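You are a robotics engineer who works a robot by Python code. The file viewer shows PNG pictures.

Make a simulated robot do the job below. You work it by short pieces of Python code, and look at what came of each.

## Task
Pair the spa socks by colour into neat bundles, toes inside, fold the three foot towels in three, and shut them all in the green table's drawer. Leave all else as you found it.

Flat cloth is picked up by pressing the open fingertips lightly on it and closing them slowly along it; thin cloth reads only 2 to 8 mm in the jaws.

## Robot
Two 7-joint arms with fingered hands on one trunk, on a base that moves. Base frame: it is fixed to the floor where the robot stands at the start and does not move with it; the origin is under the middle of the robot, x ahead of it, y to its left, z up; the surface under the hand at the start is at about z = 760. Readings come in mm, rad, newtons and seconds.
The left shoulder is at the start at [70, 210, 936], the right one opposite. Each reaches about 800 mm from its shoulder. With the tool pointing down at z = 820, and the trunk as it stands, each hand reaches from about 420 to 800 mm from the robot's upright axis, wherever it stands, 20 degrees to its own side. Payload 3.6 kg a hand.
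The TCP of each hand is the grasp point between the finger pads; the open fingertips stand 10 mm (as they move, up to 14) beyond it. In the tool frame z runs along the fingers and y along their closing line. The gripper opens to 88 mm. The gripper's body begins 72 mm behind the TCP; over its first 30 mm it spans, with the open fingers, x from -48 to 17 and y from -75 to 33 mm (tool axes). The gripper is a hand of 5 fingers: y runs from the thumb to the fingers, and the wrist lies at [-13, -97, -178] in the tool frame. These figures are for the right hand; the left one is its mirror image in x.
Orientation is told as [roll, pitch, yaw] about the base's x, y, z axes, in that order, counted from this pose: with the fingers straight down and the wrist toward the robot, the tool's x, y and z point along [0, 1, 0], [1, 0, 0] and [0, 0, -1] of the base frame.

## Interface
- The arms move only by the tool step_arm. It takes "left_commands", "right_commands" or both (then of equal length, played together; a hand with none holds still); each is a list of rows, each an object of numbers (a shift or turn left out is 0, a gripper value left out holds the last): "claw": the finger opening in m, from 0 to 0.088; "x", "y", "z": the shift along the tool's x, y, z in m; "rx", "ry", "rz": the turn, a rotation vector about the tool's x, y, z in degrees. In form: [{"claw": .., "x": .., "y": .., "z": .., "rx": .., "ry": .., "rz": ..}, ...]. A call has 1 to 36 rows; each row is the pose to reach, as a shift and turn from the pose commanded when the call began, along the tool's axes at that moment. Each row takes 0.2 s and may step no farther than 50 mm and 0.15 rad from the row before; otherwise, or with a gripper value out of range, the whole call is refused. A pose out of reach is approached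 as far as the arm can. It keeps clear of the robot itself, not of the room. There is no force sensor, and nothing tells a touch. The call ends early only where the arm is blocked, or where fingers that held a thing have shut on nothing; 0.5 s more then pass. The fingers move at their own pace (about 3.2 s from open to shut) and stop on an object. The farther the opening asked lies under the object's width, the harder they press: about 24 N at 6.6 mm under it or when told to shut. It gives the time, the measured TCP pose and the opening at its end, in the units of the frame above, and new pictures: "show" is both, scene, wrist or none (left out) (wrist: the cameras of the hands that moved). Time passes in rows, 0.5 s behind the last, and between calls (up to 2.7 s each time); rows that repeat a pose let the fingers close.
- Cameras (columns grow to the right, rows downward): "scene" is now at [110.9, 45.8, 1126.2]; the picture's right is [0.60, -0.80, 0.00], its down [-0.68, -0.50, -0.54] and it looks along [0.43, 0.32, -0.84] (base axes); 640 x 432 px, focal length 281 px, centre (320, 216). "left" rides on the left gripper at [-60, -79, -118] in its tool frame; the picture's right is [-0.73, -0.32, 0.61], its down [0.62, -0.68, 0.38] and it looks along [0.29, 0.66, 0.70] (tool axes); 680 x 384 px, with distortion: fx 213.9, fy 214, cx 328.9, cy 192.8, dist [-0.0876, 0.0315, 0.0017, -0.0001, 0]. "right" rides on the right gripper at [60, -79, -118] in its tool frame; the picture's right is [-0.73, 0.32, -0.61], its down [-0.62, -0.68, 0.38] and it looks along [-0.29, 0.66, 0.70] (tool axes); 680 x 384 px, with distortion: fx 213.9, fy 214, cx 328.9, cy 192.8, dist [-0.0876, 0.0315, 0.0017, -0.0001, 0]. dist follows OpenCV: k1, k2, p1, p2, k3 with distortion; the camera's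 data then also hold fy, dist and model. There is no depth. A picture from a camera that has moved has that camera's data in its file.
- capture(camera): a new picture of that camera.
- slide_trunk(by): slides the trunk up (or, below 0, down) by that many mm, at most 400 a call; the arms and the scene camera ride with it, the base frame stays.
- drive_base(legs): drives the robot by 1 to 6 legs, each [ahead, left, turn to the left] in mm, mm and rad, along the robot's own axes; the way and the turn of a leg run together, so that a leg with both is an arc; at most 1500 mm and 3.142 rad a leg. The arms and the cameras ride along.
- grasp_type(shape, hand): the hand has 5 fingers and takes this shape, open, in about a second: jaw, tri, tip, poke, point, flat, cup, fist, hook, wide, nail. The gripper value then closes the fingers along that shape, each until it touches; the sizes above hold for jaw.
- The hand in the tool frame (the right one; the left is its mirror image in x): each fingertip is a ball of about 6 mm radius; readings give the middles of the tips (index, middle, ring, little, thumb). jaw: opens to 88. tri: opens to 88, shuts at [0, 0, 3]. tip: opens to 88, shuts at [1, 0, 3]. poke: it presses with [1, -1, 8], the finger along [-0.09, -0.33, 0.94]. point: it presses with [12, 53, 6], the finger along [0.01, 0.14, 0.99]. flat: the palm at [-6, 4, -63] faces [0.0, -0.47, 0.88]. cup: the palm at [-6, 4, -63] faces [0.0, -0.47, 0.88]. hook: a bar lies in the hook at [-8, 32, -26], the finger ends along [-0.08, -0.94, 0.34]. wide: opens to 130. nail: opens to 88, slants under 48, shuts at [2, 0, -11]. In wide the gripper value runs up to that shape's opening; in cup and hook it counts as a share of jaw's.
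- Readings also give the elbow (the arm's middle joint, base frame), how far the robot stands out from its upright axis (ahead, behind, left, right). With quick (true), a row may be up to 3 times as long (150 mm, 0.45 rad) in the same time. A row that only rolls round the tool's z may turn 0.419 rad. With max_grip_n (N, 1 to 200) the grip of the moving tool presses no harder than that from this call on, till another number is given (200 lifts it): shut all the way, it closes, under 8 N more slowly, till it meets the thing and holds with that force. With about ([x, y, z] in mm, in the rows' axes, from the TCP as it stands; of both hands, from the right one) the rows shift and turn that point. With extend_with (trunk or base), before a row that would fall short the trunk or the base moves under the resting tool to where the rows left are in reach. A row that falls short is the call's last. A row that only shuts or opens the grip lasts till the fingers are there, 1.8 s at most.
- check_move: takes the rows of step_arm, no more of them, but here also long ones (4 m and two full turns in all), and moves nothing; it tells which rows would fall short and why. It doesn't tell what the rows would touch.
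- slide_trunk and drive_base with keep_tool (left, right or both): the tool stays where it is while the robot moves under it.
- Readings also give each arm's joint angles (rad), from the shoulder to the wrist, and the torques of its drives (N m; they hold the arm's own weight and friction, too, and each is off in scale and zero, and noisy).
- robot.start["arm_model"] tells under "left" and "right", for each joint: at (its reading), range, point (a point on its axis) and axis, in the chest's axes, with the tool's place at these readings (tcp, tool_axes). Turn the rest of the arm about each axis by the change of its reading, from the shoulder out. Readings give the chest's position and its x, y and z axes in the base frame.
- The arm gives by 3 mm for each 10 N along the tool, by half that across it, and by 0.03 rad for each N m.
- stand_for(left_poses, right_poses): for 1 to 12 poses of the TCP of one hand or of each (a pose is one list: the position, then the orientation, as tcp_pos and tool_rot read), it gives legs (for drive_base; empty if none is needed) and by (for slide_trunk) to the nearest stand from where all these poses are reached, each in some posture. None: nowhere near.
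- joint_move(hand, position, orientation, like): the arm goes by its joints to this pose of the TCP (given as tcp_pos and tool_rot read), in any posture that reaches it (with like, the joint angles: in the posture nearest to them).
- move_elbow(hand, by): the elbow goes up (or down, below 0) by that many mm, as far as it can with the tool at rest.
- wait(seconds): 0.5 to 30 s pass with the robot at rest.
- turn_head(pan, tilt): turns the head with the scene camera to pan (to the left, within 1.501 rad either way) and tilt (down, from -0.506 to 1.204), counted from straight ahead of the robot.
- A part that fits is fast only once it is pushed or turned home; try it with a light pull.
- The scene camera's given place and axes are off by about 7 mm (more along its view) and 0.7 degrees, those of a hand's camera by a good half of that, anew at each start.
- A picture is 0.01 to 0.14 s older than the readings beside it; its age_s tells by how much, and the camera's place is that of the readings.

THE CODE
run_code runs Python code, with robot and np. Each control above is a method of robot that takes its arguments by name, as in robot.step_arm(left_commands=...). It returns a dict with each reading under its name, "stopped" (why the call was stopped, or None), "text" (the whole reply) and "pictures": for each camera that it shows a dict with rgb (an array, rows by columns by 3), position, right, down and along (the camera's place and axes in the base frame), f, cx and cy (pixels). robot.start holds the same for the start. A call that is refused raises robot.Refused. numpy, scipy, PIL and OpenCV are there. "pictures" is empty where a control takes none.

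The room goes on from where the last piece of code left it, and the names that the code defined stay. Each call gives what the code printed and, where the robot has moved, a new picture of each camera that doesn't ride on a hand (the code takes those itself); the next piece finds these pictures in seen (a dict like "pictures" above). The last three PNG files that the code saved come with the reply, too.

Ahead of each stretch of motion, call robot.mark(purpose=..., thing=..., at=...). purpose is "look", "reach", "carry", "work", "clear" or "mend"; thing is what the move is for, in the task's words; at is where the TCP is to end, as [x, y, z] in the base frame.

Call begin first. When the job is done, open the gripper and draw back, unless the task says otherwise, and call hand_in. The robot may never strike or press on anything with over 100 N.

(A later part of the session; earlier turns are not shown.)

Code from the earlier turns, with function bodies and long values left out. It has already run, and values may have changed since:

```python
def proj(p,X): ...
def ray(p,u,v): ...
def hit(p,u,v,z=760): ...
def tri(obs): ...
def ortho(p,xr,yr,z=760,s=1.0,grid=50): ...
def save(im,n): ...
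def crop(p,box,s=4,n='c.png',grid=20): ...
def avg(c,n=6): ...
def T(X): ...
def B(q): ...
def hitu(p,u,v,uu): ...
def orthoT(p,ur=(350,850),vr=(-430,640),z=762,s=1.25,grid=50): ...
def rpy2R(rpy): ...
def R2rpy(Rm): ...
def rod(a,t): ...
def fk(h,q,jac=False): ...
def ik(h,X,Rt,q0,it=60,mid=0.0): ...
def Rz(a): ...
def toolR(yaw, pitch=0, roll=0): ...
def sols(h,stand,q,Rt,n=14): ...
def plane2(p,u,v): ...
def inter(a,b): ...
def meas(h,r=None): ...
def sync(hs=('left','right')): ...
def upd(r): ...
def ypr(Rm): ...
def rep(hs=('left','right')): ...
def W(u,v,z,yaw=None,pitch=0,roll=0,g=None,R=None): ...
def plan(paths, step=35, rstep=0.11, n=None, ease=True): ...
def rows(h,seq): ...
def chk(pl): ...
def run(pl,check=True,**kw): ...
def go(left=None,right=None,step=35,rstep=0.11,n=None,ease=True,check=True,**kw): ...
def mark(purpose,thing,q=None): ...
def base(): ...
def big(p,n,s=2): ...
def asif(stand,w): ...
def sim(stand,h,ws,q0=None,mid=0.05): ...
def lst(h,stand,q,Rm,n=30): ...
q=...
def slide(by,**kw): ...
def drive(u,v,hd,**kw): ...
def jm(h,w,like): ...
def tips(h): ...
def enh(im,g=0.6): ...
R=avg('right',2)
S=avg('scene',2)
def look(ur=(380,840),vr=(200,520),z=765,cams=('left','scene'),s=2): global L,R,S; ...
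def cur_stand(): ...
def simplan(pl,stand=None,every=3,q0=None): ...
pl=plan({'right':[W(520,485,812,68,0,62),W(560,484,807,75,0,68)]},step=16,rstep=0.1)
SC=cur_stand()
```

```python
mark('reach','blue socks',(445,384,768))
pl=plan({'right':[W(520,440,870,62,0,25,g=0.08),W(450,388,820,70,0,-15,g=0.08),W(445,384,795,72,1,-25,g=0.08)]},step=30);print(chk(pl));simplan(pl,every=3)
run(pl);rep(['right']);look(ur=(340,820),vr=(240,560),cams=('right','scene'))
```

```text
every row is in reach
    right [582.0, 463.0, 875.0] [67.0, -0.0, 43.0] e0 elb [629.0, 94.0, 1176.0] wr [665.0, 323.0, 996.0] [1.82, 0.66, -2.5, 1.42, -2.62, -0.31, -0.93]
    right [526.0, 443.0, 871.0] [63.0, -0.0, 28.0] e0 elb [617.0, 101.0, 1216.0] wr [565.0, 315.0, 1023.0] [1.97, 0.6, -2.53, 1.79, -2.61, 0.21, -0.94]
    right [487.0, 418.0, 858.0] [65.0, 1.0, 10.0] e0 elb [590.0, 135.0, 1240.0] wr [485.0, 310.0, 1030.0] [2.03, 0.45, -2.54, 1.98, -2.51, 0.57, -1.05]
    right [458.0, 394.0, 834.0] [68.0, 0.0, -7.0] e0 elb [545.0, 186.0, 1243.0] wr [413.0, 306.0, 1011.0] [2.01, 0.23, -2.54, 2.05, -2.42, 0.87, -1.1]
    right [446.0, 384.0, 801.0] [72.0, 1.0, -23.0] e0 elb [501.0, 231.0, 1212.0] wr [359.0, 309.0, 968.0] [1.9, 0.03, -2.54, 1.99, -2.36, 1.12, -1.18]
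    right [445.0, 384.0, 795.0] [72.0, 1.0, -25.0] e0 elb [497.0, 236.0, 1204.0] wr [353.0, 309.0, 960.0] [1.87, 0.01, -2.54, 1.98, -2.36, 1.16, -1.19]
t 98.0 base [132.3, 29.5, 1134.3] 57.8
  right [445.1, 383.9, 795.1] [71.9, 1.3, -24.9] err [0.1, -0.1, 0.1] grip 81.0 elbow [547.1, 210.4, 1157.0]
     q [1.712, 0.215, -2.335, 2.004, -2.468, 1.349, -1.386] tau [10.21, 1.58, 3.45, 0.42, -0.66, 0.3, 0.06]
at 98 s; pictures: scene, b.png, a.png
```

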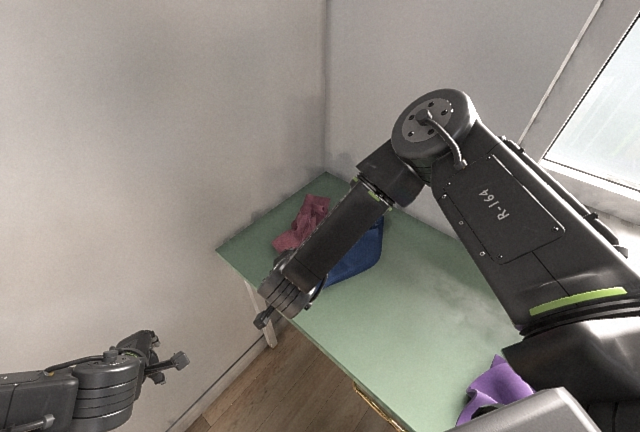

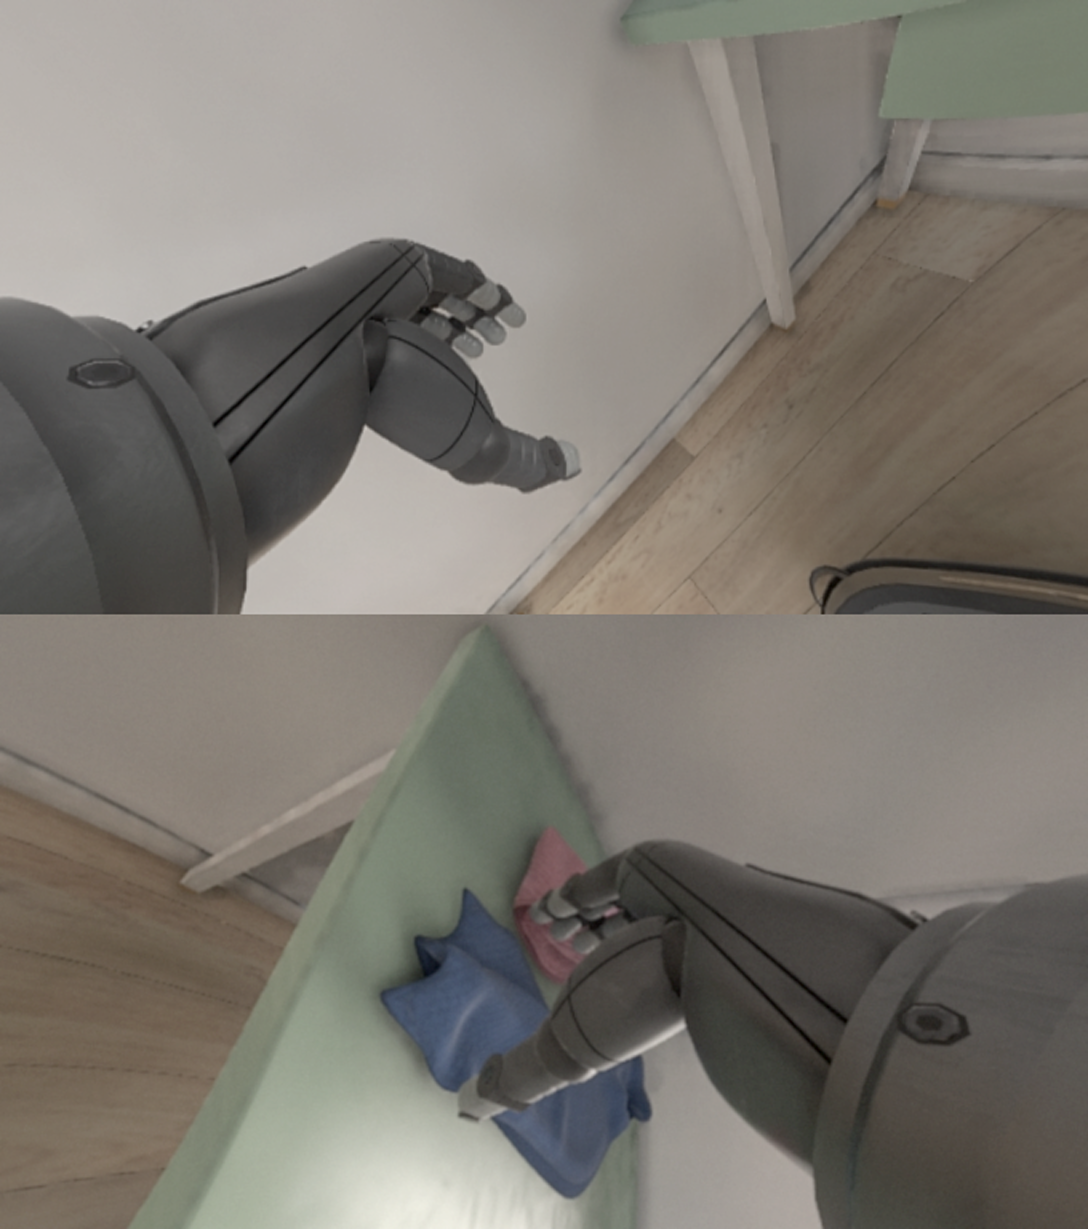

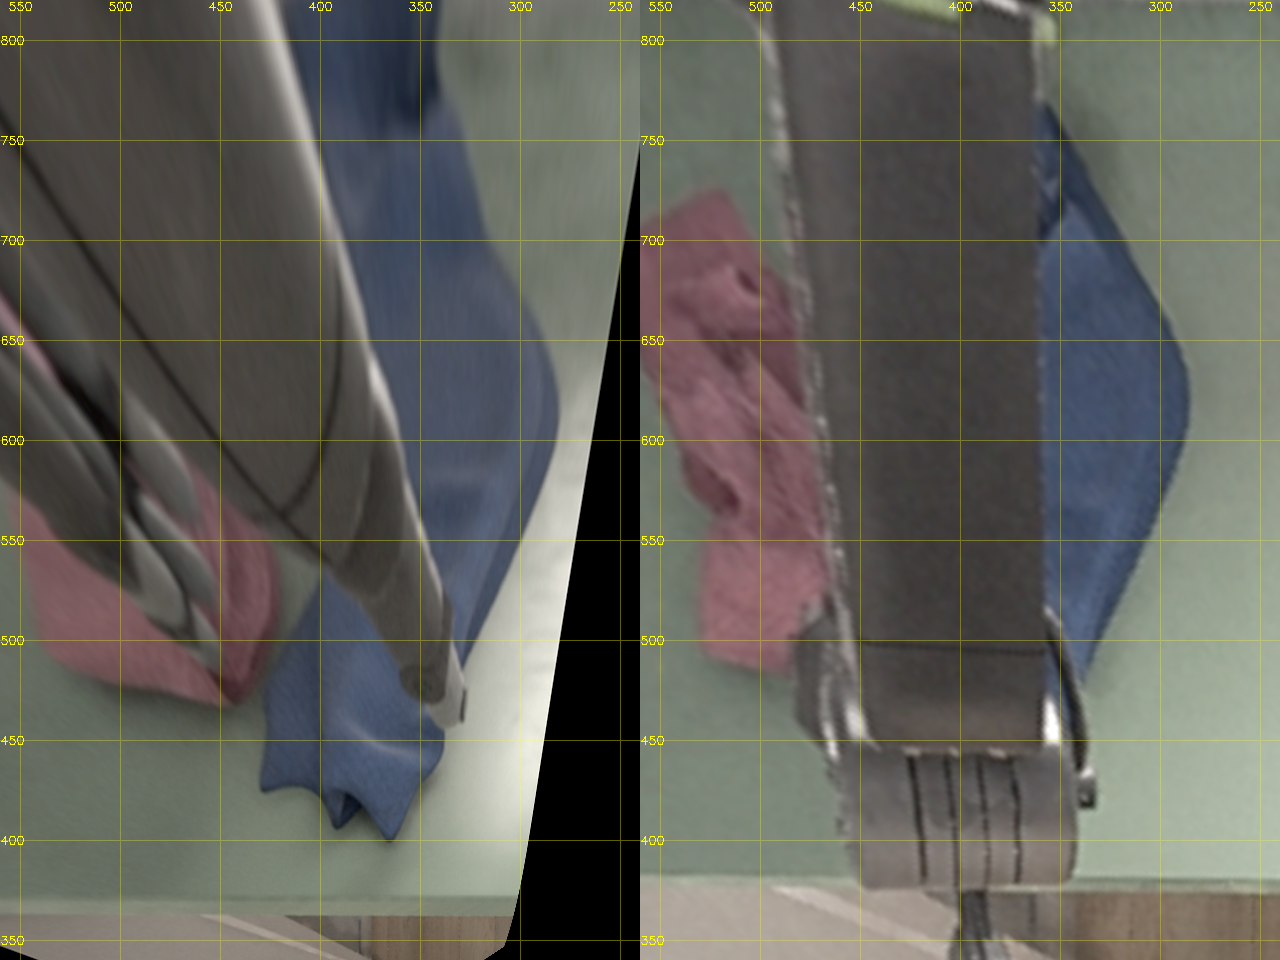

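```python
go(right=[W(446,382,768,72,1.5,-25,g=0.08)],step=12)
print(tips('right'))
mark('work','blue socks',(446,382,768))
go(right=[W(446,382,767.5,72,0.5,-25,g=0.0)],n=17,ease=False)
rep(['right']);look(ur=(340,820),vr=(240,560),cams=('right','scene'))
```

```text
[[457.  426.2 766.2]
 [468.7 421.9 771.7]
 [479.9 418.3 780. ]
 [484.1 415.  799.2]
 [432.9 337.5 766.9]]
t 103.8 base [132.4, 29.5, 1134.5] 57.8
  right [447.9, 382.9, 772.4] [71.7, 1.4, -25.1] err [1.9, 0.9, 4.9] grip 11.1 elbow [544.1, 213.7, 1140.0]
     q [1.655, 0.197, -2.361, 1.951, -2.51, 1.339, -1.367] tau [4.87, -2.35, 2.04, 2.86, 0.88, -2.15, 0.18]
at 104 s; pictures: scene, b.png, a.png
```

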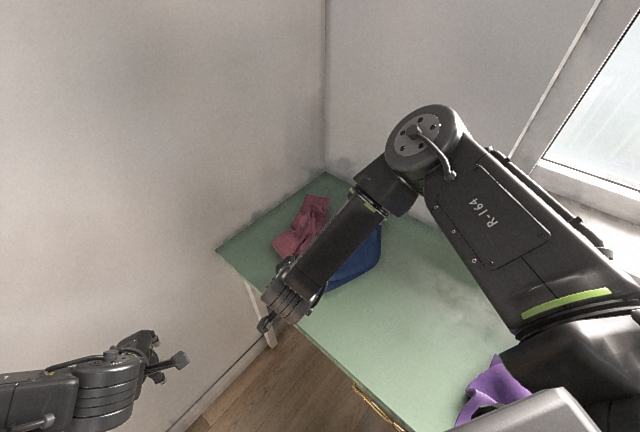

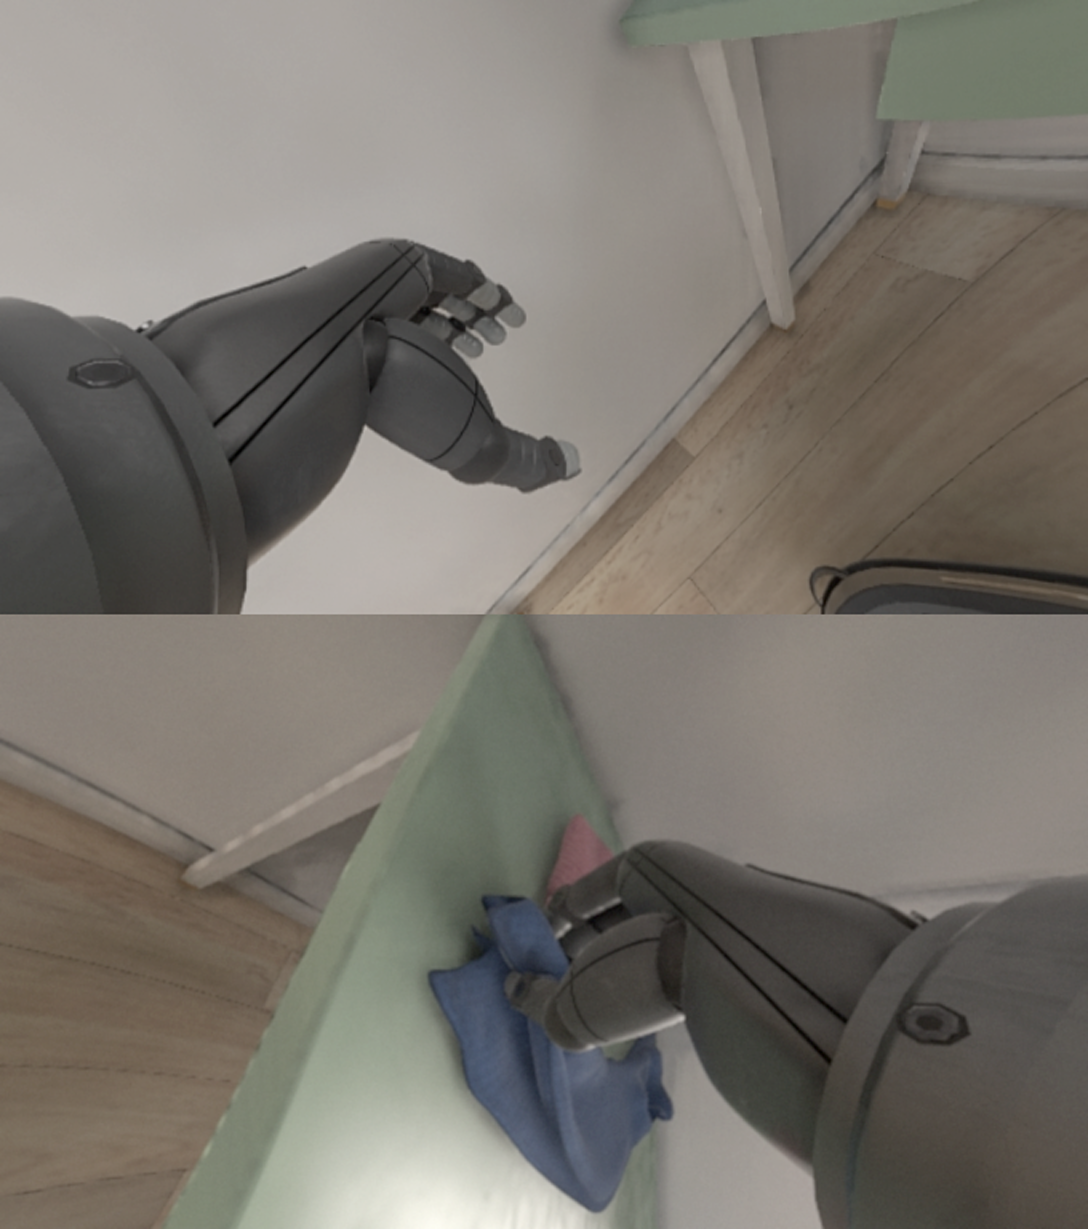

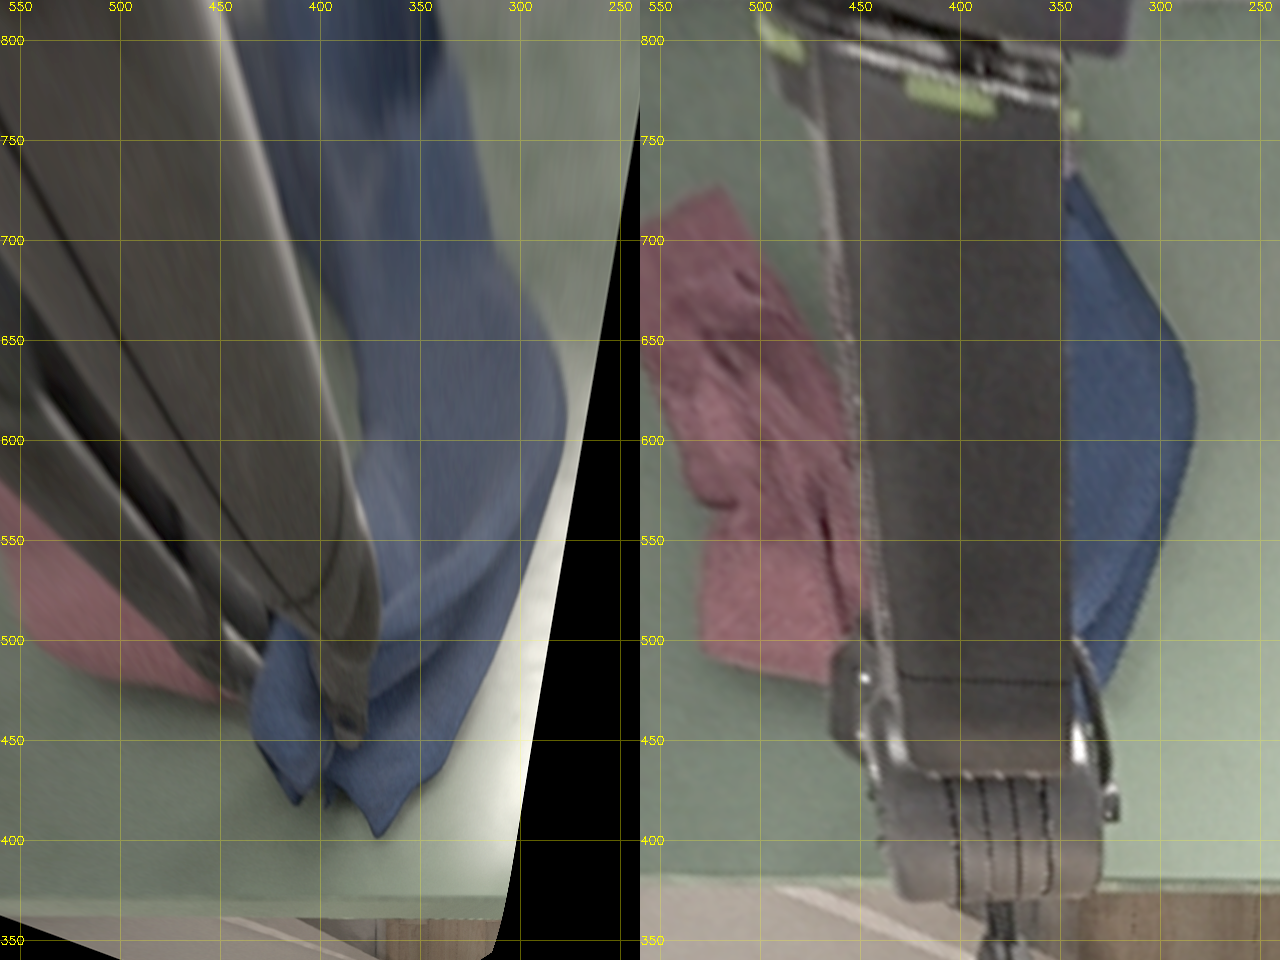

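```python
mark('work','blue socks',(400,372,800))
go(right=[W(440,380,785,72,0,-20),W(405,372,803,72,0,-5)],step=18)
rep(['right']);look(ur=(340,820),vr=(240,560),cams=('right','scene'))
```

```text
t 105.5 base [132.3, 29.5, 1134.3] 57.8
  right [404.7, 371.6, 802.8] [72.1, -0.0, -5.1] err [-0.3, -0.4, -0.2] grip 7.0 elbow [585.2, 173.1, 1152.0]
     q [1.695, 0.391, -2.258, 2.143, -2.569, 1.161, -1.264] tau [9.73, 0.06, 4.21, 0.55, -0.67, 0.1, 0.04]
at 105 s; pictures: scene, b.png, a.png
```

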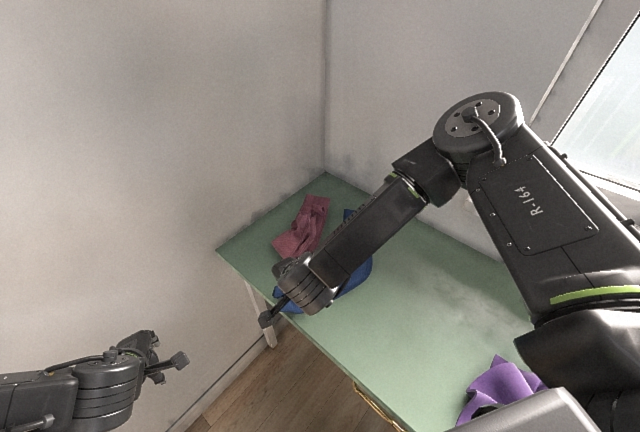

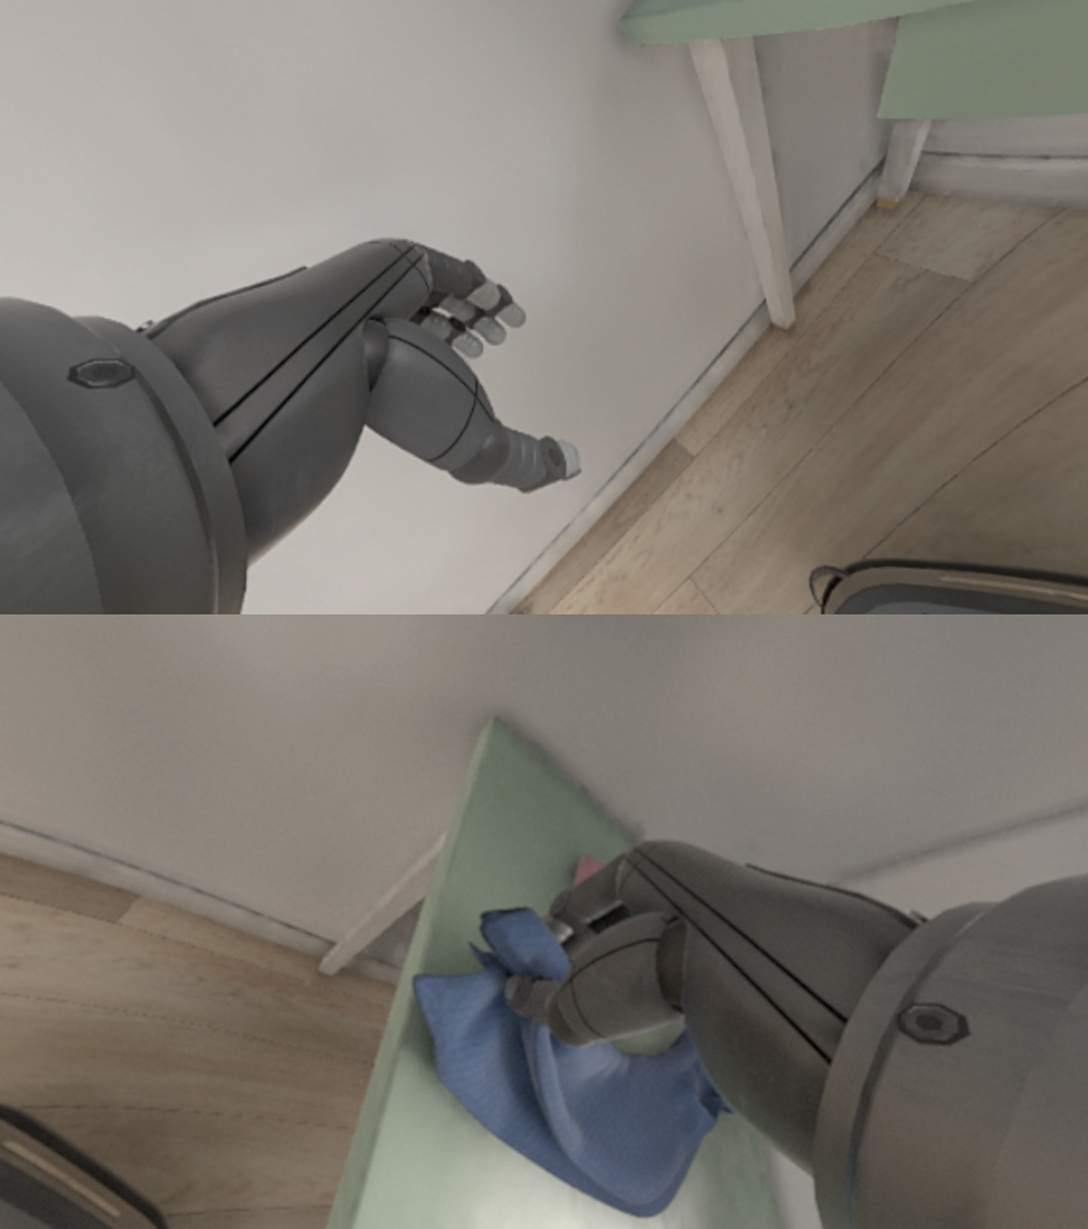

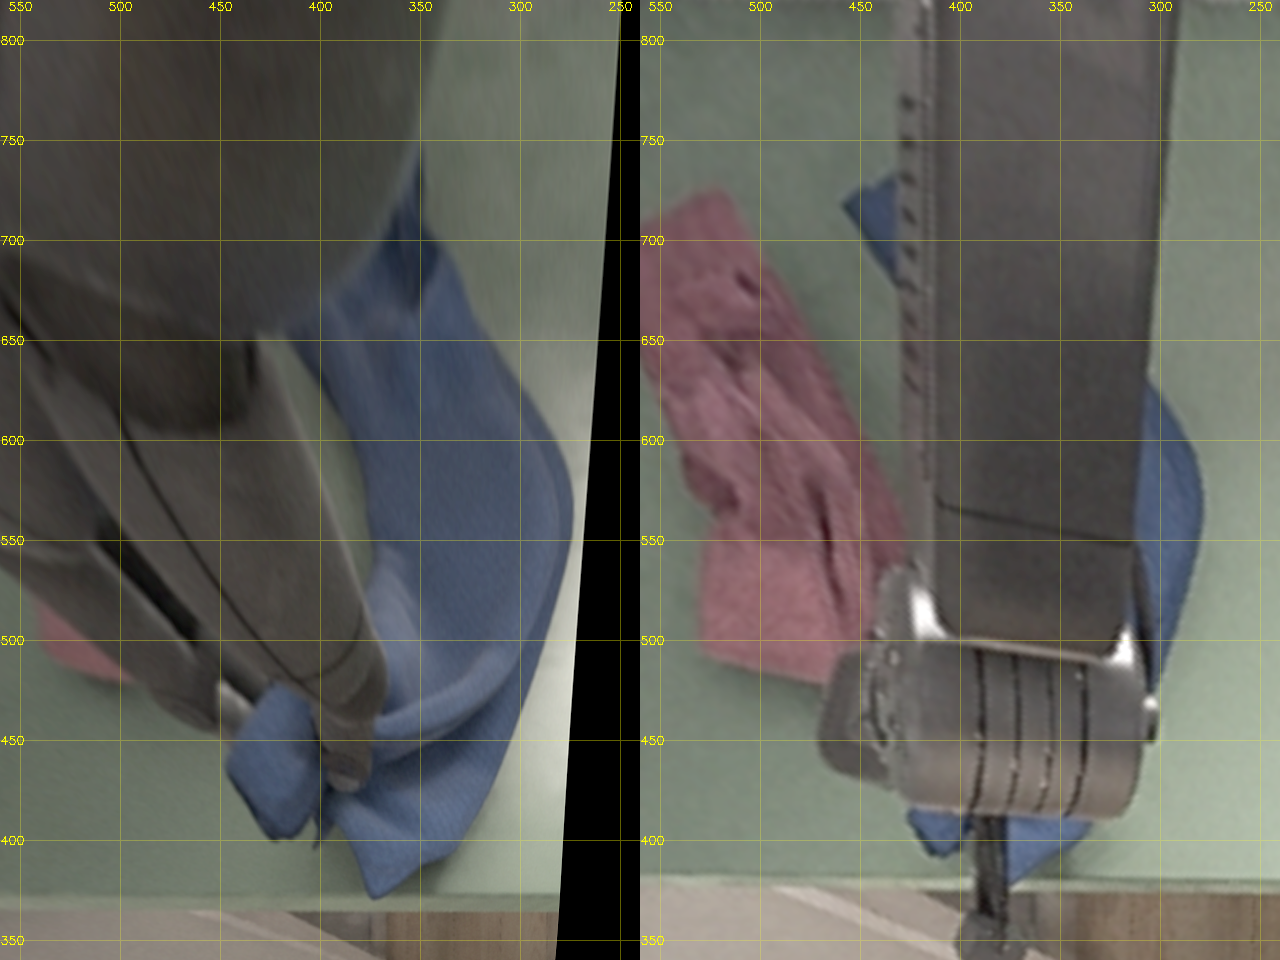

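```python
go(right=[W(385,362,812,72,0,5),W(410,355,850,72,0,22)],step=18)
rep(['right']);look(ur=(340,820),vr=(240,560),cams=('right','scene'))
```

```text
t 108.2 base [132.3, 29.5, 1134.5] 57.8
  right [409.6, 354.5, 849.5] [72.1, 0.2, 22.1] err [-0.4, -0.5, -0.5] grip 3.7 elbow [646.1, 50.8, 1129.0]
     q [1.614, 0.848, -2.098, 2.271, -2.639, 0.75, -1.332] tau [8.54, -0.12, 4.72, 1.09, -0.65, -0.15, 0.06]
at 108 s; pictures: scene, b.png, a.png
```

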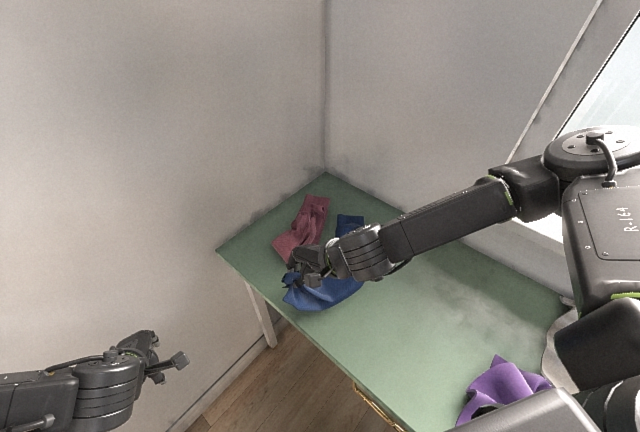

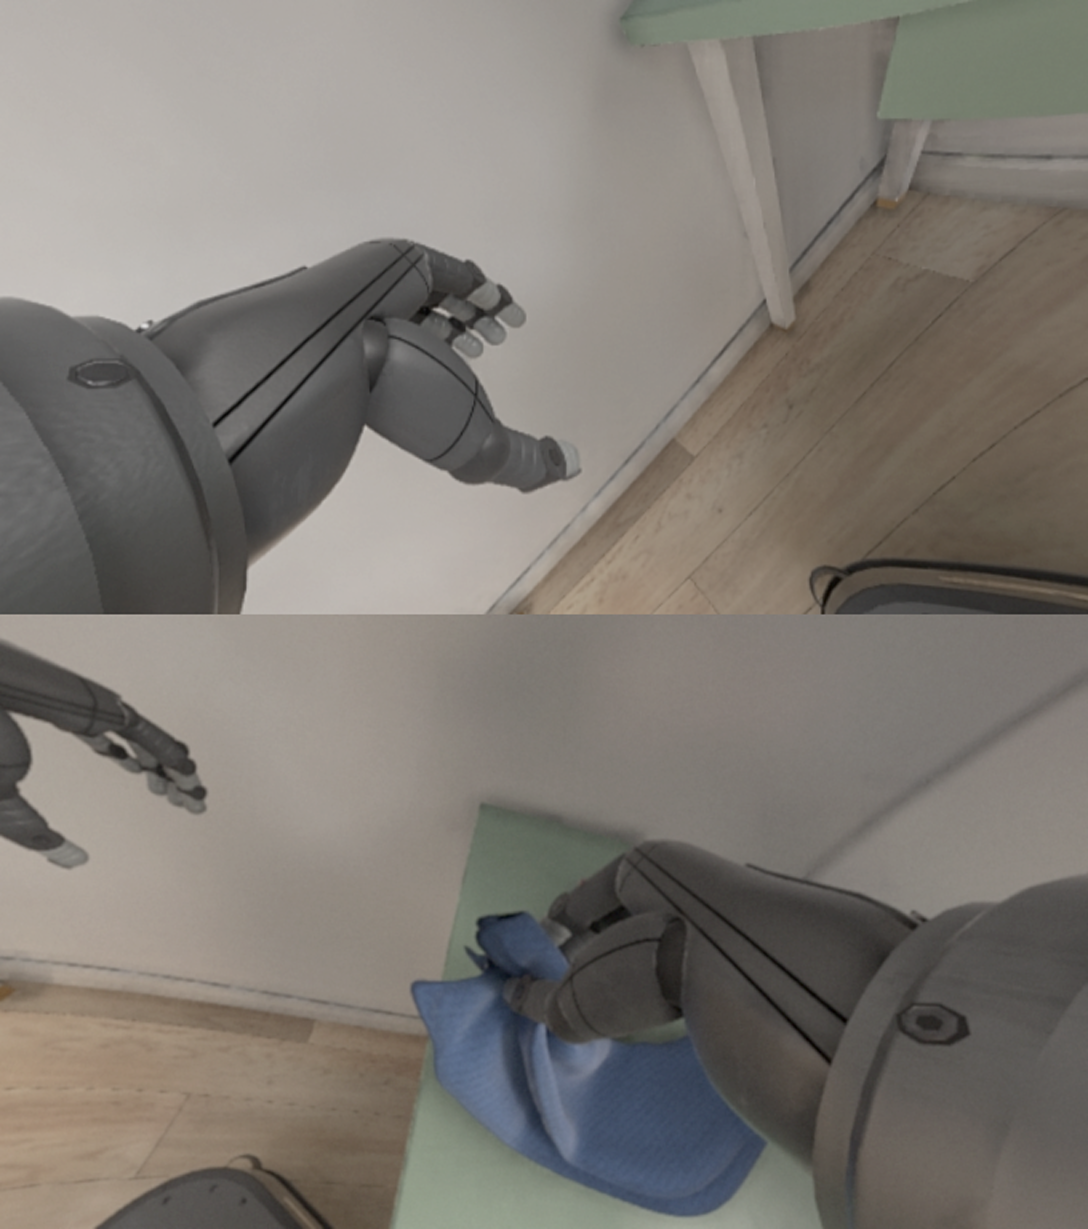

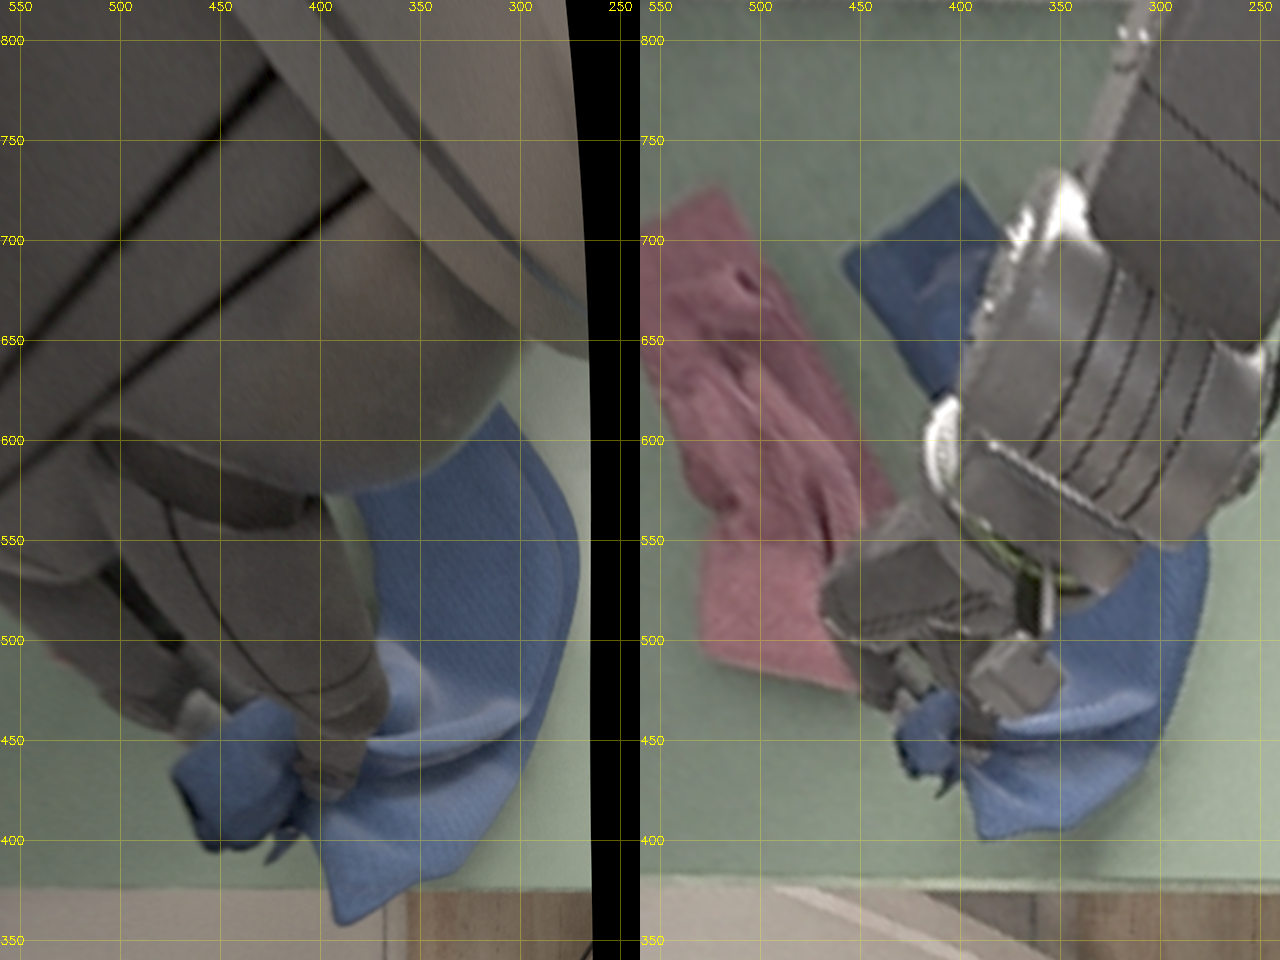

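```python
mark('work','blue socks',(548,342,807))
for yw in (76,70,62,55):
    pl=plan({'right':[W(470,345,845,(72+yw)/2,0,48),W(520,340,820,yw,0,62),W(548,342,807,yw,0,68)]},step=18,rstep=0.1);t=chk(pl);print(yw,t)
    if t.strip()=='every row is in reach':break
simplan(pl,every=2)
run(pl)
rep(['right']);look(ur=(340,820),vr=(240,560),cams=('right','scene'));crop(S,(220,170,440,330),5,'c.png')
```

```text
76 every row is in reach
    right [414.0, 354.0, 850.0] [72.0, -0.0, 24.0] e0 elb [648.0, 45.0, 1129.0] wr [463.0, 236.0, 1008.0] [1.61, 0.86, -2.1, 2.24, -2.62, 0.69, -1.34]
    right [434.0, 350.0, 849.0] [73.0, -0.0, 33.0] e0 elb [654.0, 10.0, 1124.0] wr [508.0, 226.0, 992.0] [1.6, 0.97, -2.13, 2.17, -2.59, 0.42, -1.39]
    right [459.0, 347.0, 846.0] [74.0, -0.0, 44.0] e0 elb [656.0, -9.0, 1126.0] wr [558.0, 217.0, 967.0] [1.62, 1.03, -2.23, 2.05, -2.51, 0.09, -1.45]
    right [486.0, 343.0, 839.0] [75.0, -0.0, 53.0] e0 elb [655.0, -3.0, 1131.0] wr [605.0, 210.0, 937.0] [1.67, 1.0, -2.39, 1.88, -2.46, -0.25, -1.41]
    right [516.0, 340.0, 822.0] [76.0, -0.0, 61.0] e0 elb [653.0, 13.0, 1116.0] wr [650.0, 207.0, 897.0] [1.59, 0.95, -2.44, 1.65, -2.47, -0.57, -1.33]
    right [543.0, 341.0, 809.0] [76.0, -0.0, 67.0] e0 elb [649.0, 28.0, 1097.0] wr [683.0, 207.0, 868.0] [1.5, 0.89, -2.43, 1.45, -2.46, -0.79, -1.26]
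    right [548.0, 342.0, 807.0] [76.0, -0.0, 68.0] e0 elb [648.0, 31.0, 1092.0] wr [689.0, 207.0, 862.0] [1.48, 0.88, -2.43, 1.4, -2.45, -0.83, -1.25]
t 111.2 base [132.3, 29.5, 1134.4] 57.8
  right [547.5, 341.4, 806.5] [76.1, 0.1, 67.7] err [-0.5, -0.6, -0.5] grip 1.9 elbow [649.2, 22.8, 1090.0]
     q [1.452, 0.913, -2.372, 1.426, -2.517, -0.805, -1.227] tau [9.67, 2.69, 3.73, 0.12, 0.31, -0.51, -0.05]
at 111 s; pictures: scene, b.png, a.png, c.png
```

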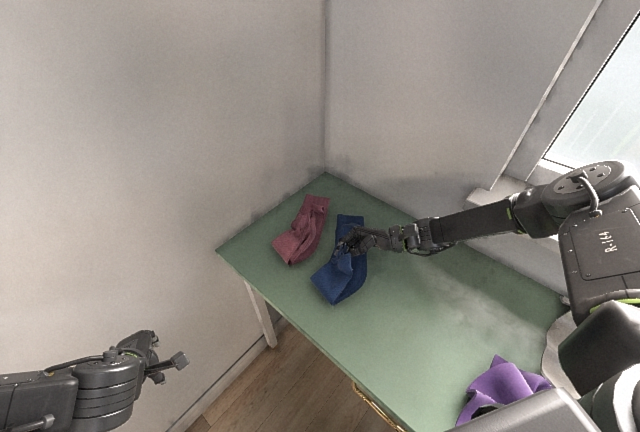

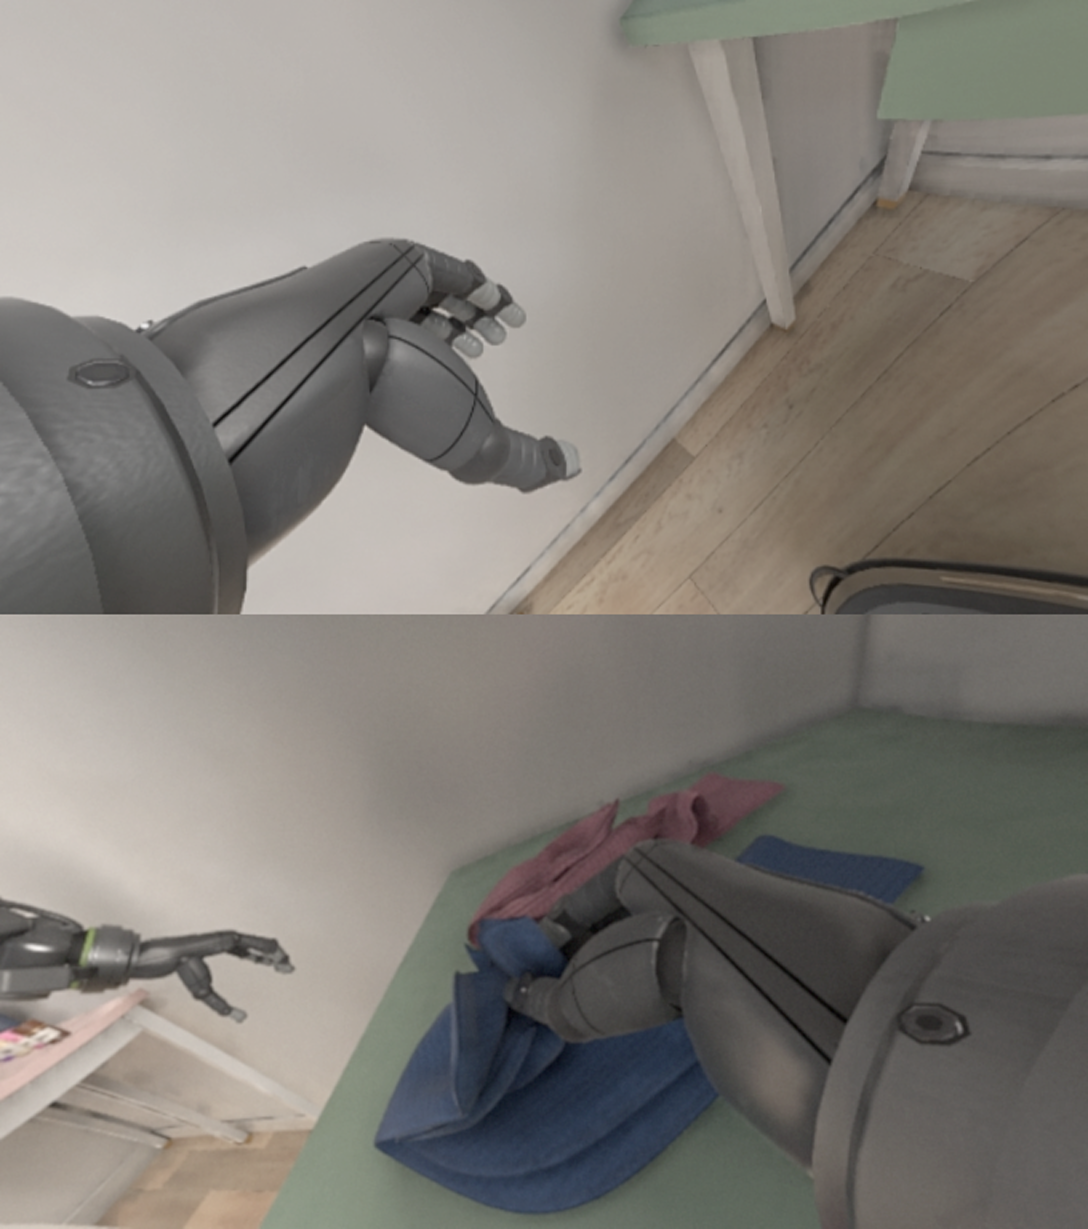

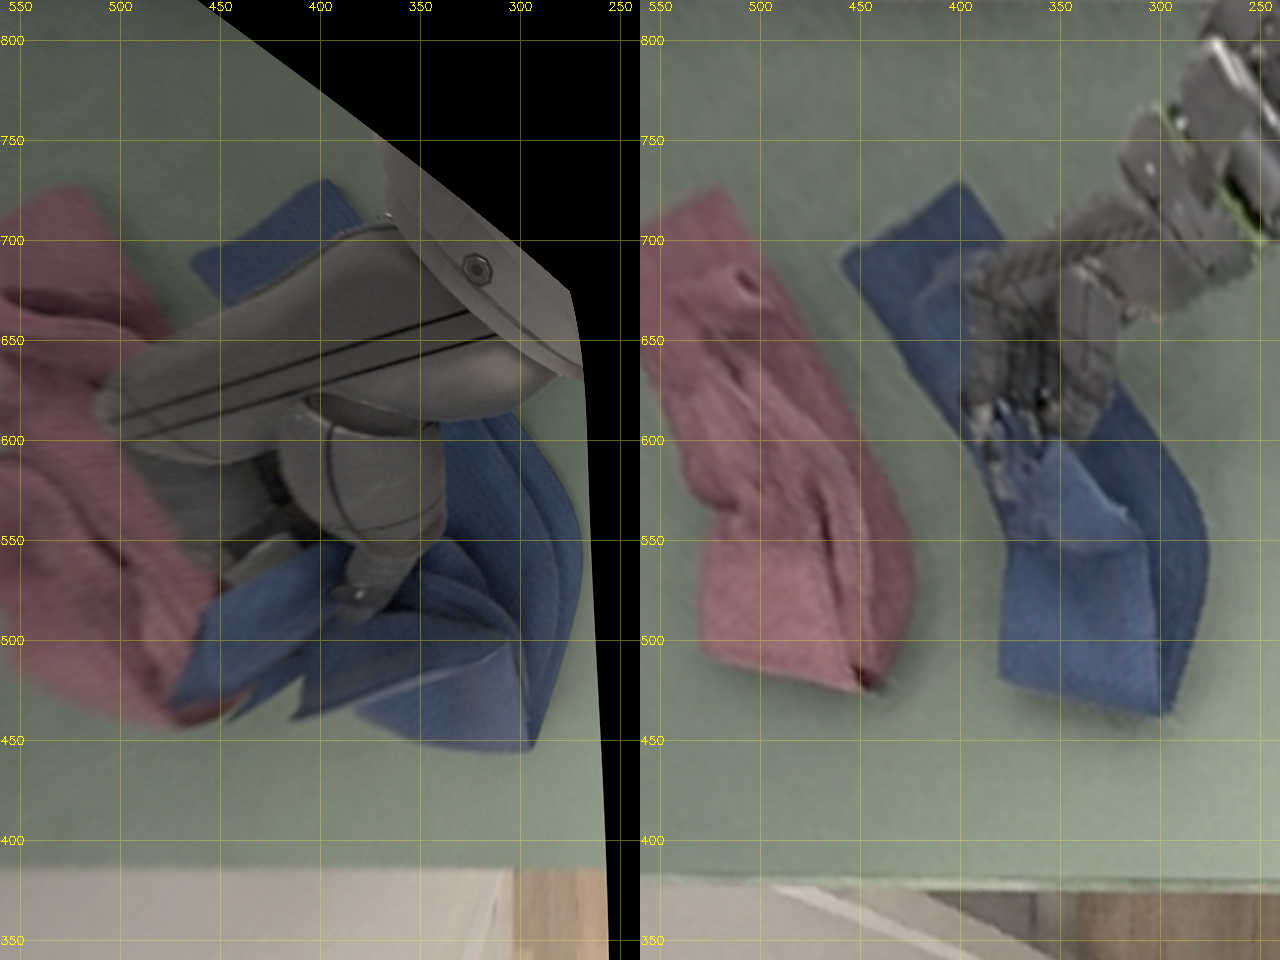

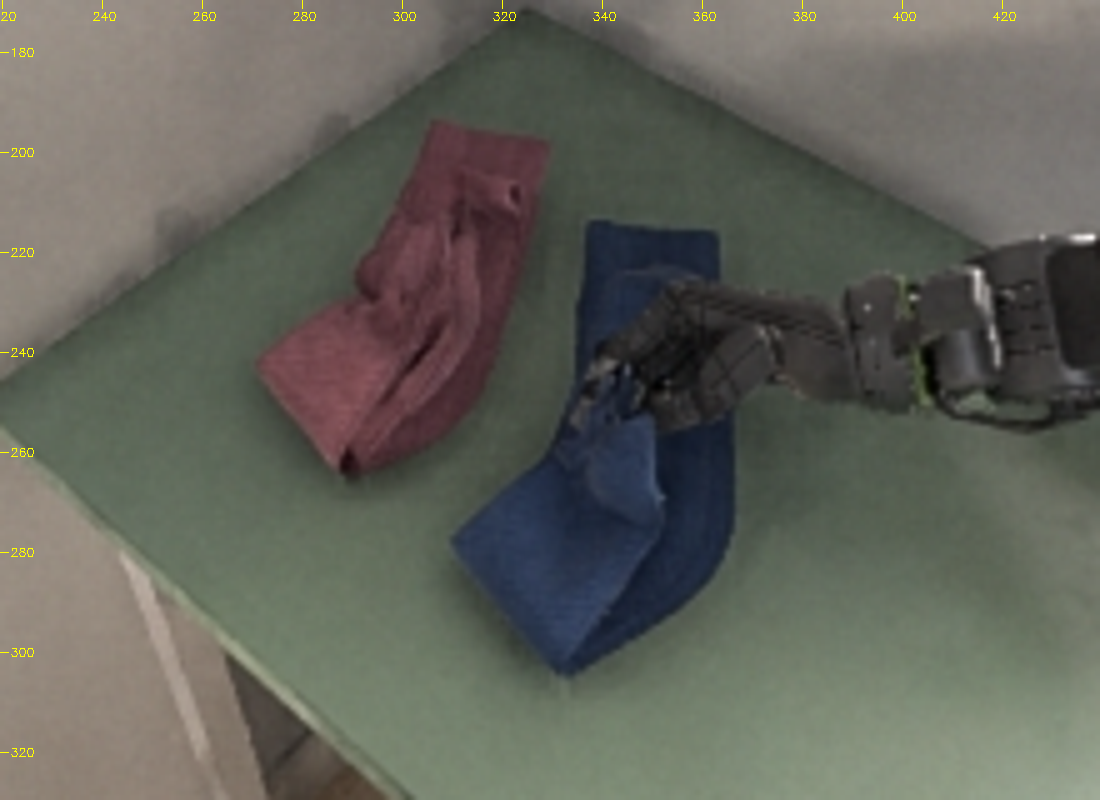

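```python
print('other table leg',T(hit(R,152,328,0)))
mark('clear','blue socks',(560,150,900))
go(right=[W(555,338,807,76,0,68),W(557,337,809,76,0,66,g=0.055)],n=10,ease=False)
pl=plan({'right':[W(575,328,838,73,0,58,g=0.07),W(578,305,880,65,0,45),W(570,220,905,52,0,20),W(580,120,915,40,0,0)]},step=35);print(chk(pl));simplan(pl,every=3)
run(pl);rep();look(ur=(340,820),vr=(240,620),cams=('scene',));crop(S,(220,170,440,330),5,'c.png')
```

```text
other table leg [-1296.4   598.8    -0. ]
right hand would fall short: row 5, 6, 7, 8, 9, 10, 11, 12, 13, 14, 15 (row 5: joint 3, 5 at its end (1 is at the shoulder); short by 6.0 mm and 0.035 rad; the last pose is in reach with the trunk moved by 150.0 mm; with extend_with the robot looks for a place from which the rows are in reach)
    right [561.0, 336.0, 813.0] [76.0, -0.0, 65.0] e0 elb [652.0, 15.0, 1100.0] wr [697.0, 200.0, 878.0] [1.5, 0.94, -2.4, 1.44, -2.55, -0.77, -1.2]
    right [578.0, 323.0, 854.0] [70.0, -0.0, 54.0] e0 elb [656.0, -32.0, 1149.0] wr [686.0, 181.0, 950.0] [1.81, 1.09, -2.54, 1.71, -2.69, -0.46, -1.13]
    right [577.0, 285.0, 890.0] [61.0, -1.0, 38.0] e0 elb [641.0, -120.0, 1150.0] wr [635.0, 144.0, 1024.0] [2.09, 1.38, -2.53, 2.09, -1.57, 0.26, -2.4]
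    right [570.0, 226.0, 904.0] [53.0, -0.0, 21.0] e0 elb [611.0, -184.0, 1109.0] wr [573.0, 102.0, 1065.0] [2.23, 1.66, -2.48, 2.41, -2.2, 0.8, -1.95]
    right [575.0, 152.0, 913.0] [43.0, -0.0, 6.0] e47 elb [589.0, -212.0, 1091.0] wr [569.0, 80.0, 1092.0] [2.16, 1.8, -2.28, 2.48, -2.14, 1.18, -2.08]
    right [580.0, 120.0, 915.0] [40.0, -0.0, 0.0] e67 elb [577.0, -222.0, 1072.0] wr [575.0, 70.0, 1099.0] [2.26, 1.88, -2.31, 2.48, -2.13, 1.35, -2.16]
CHECK: right hand would fall short: row 5, 6, 7, 8, 9, 10, 11, 12, 13, 14, 15 (row 5: joint 3, 5 at its end (1 is at the shoulder); short by 6.0 mm and 0.035 rad; the last pose is in reach with the trunk moved by 150.0 mm; with extend_with the robot looks for a place from which the rows are in reach)
Traceback (most recent call last):
  File "code42", line 6, in <module>
    run(pl);rep();look(ur=(340,820),vr=(240,620),cams=('scene',));crop(S,(220,170,440,330),5,'c.png')
    ~~~^^^^
  File "code8", line 63, in run
    if t.strip()!='every row is in reach': print('CHECK:',t); raise RuntimeError('not in reach')
                                                              ^^^^^^^^^^^^^^^^^^^^^^^^^^^^^^^^^^
RuntimeError: not in reach
at 114 s; pictures: scene
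```

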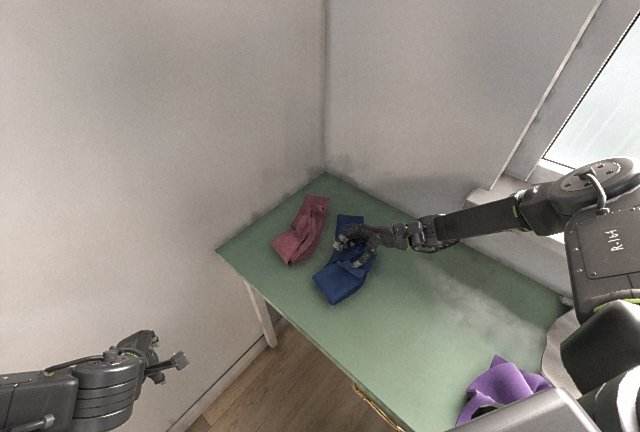

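```python
pl=plan({'right':[W(572,335,838,73,0,58,g=0.07),W(568,340,885,66,0,42)]},step=30);print(chk(pl))
run(pl)
SC=cur_stand()
w=W(560,300,930,55,15,0)
q=sim(SC,'right',[w],q0=[1.6,0.4,-1.8,1.6,0.9,-1.0,1.4])
jm('right',w,q)
rep();look(ur=(340,820),vr=(240,620),cams=('right','scene'));crop(S,(220,170,440,330),5,'c.png')
```

```text
right hand would fall short: row 6, 7 (row 6: joint 3, 5 at its end (1 is at the shoulder); short by 6.0 mm and 0.035 rad; another posture of the arm reaches the last pose; with extend_with the robot looks for a place from which the rows are in reach)
CHECK: right hand would fall short: row 6, 7 (row 6: joint 3, 5 at its end (1 is at the shoulder); short by 6.0 mm and 0.035 rad; another posture of the arm reaches the last pose; with extend_with the robot looks for a place from which the rows are in reach)
Traceback (most recent call last):
  File "code43", line 3, in <module>
    run(pl)
    ~~~^^^^
  File "code8", line 63, in run
    if t.strip()!='every row is in reach': print('CHECK:',t); raise RuntimeError('not in reach')
                                                              ^^^^^^^^^^^^^^^^^^^^^^^^^^^^^^^^^^
RuntimeError: not in reach
at 114 s; pictures: scene
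```

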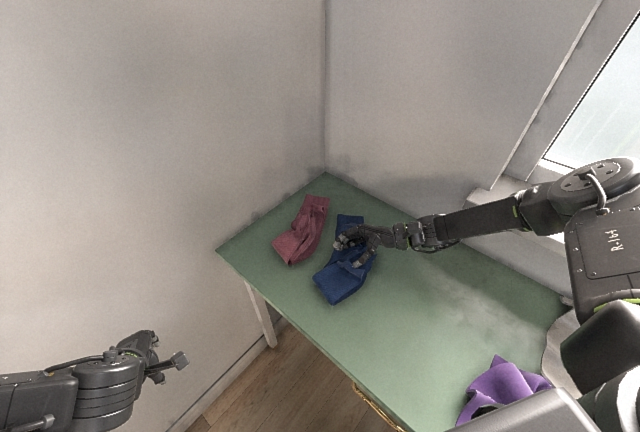

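```python
def ok(pl): return chk(pl).strip()=='every row is in reach'
for pt,ro in [(5,60),(10,60),(10,68),(20,68)]:
    pl=plan({'right':[W(572,335,838,74,pt/2,(66+ro)/2,g=0.07),W(572,338,890,70,pt,ro)]},step=30)
    if ok(pl):break
print(pt,ro);run(pl)
SC=cur_stand()
w=W(560,300,930,55,15,0)
q=sim(SC,'right',[w],q0=[1.6,0.4,-1.8,1.6,0.9,-1.0,1.4])
jm('right',w,q)
rep();look(ur=(340,820),vr=(240,620),cams=('right','scene'));crop(S,(220,170,440,330),5,'c.png')
```

```text
5 60
    right [560.0, 300.0, 930.0] err 0.0 elbow [654.0, -60.0, 1123.0] wrist [490.0, 178.0, 1077.0] [1.53, 1.21, -1.78, 2.46, 0.45, -1.28, 1.52]
t 119.0 base [132.3, 29.5, 1133.9] 57.8
  left [151.0, 469.2, 775.2] [74.8, -0.1, 0.2] err [1.0, -0.8, 0.2] grip 58.8 elbow [-110.8, 491.3, 1105.0]
     q [1.522, 0.97, -2.306, 2.372, 0.311, -1.356, 2.096] tau [7.78, -0.17, 3.61, 2.12, -0.36, -0.19, -0.01]
  right [560.3, 300.3, 929.4] [54.9, 15.1, -0.2] err [0.3, 0.3, -0.6] grip 71.4 elbow [652.7, -62.2, 1115.0]
     q [1.449, 1.225, -1.688, 2.475, 0.445, -1.302, 1.497] tau [6.55, 1.53, 4.33, 0.76, -0.8, 0.0, 0.05]
at 119 s; pictures: scene, b.png, a.png, c.png
```

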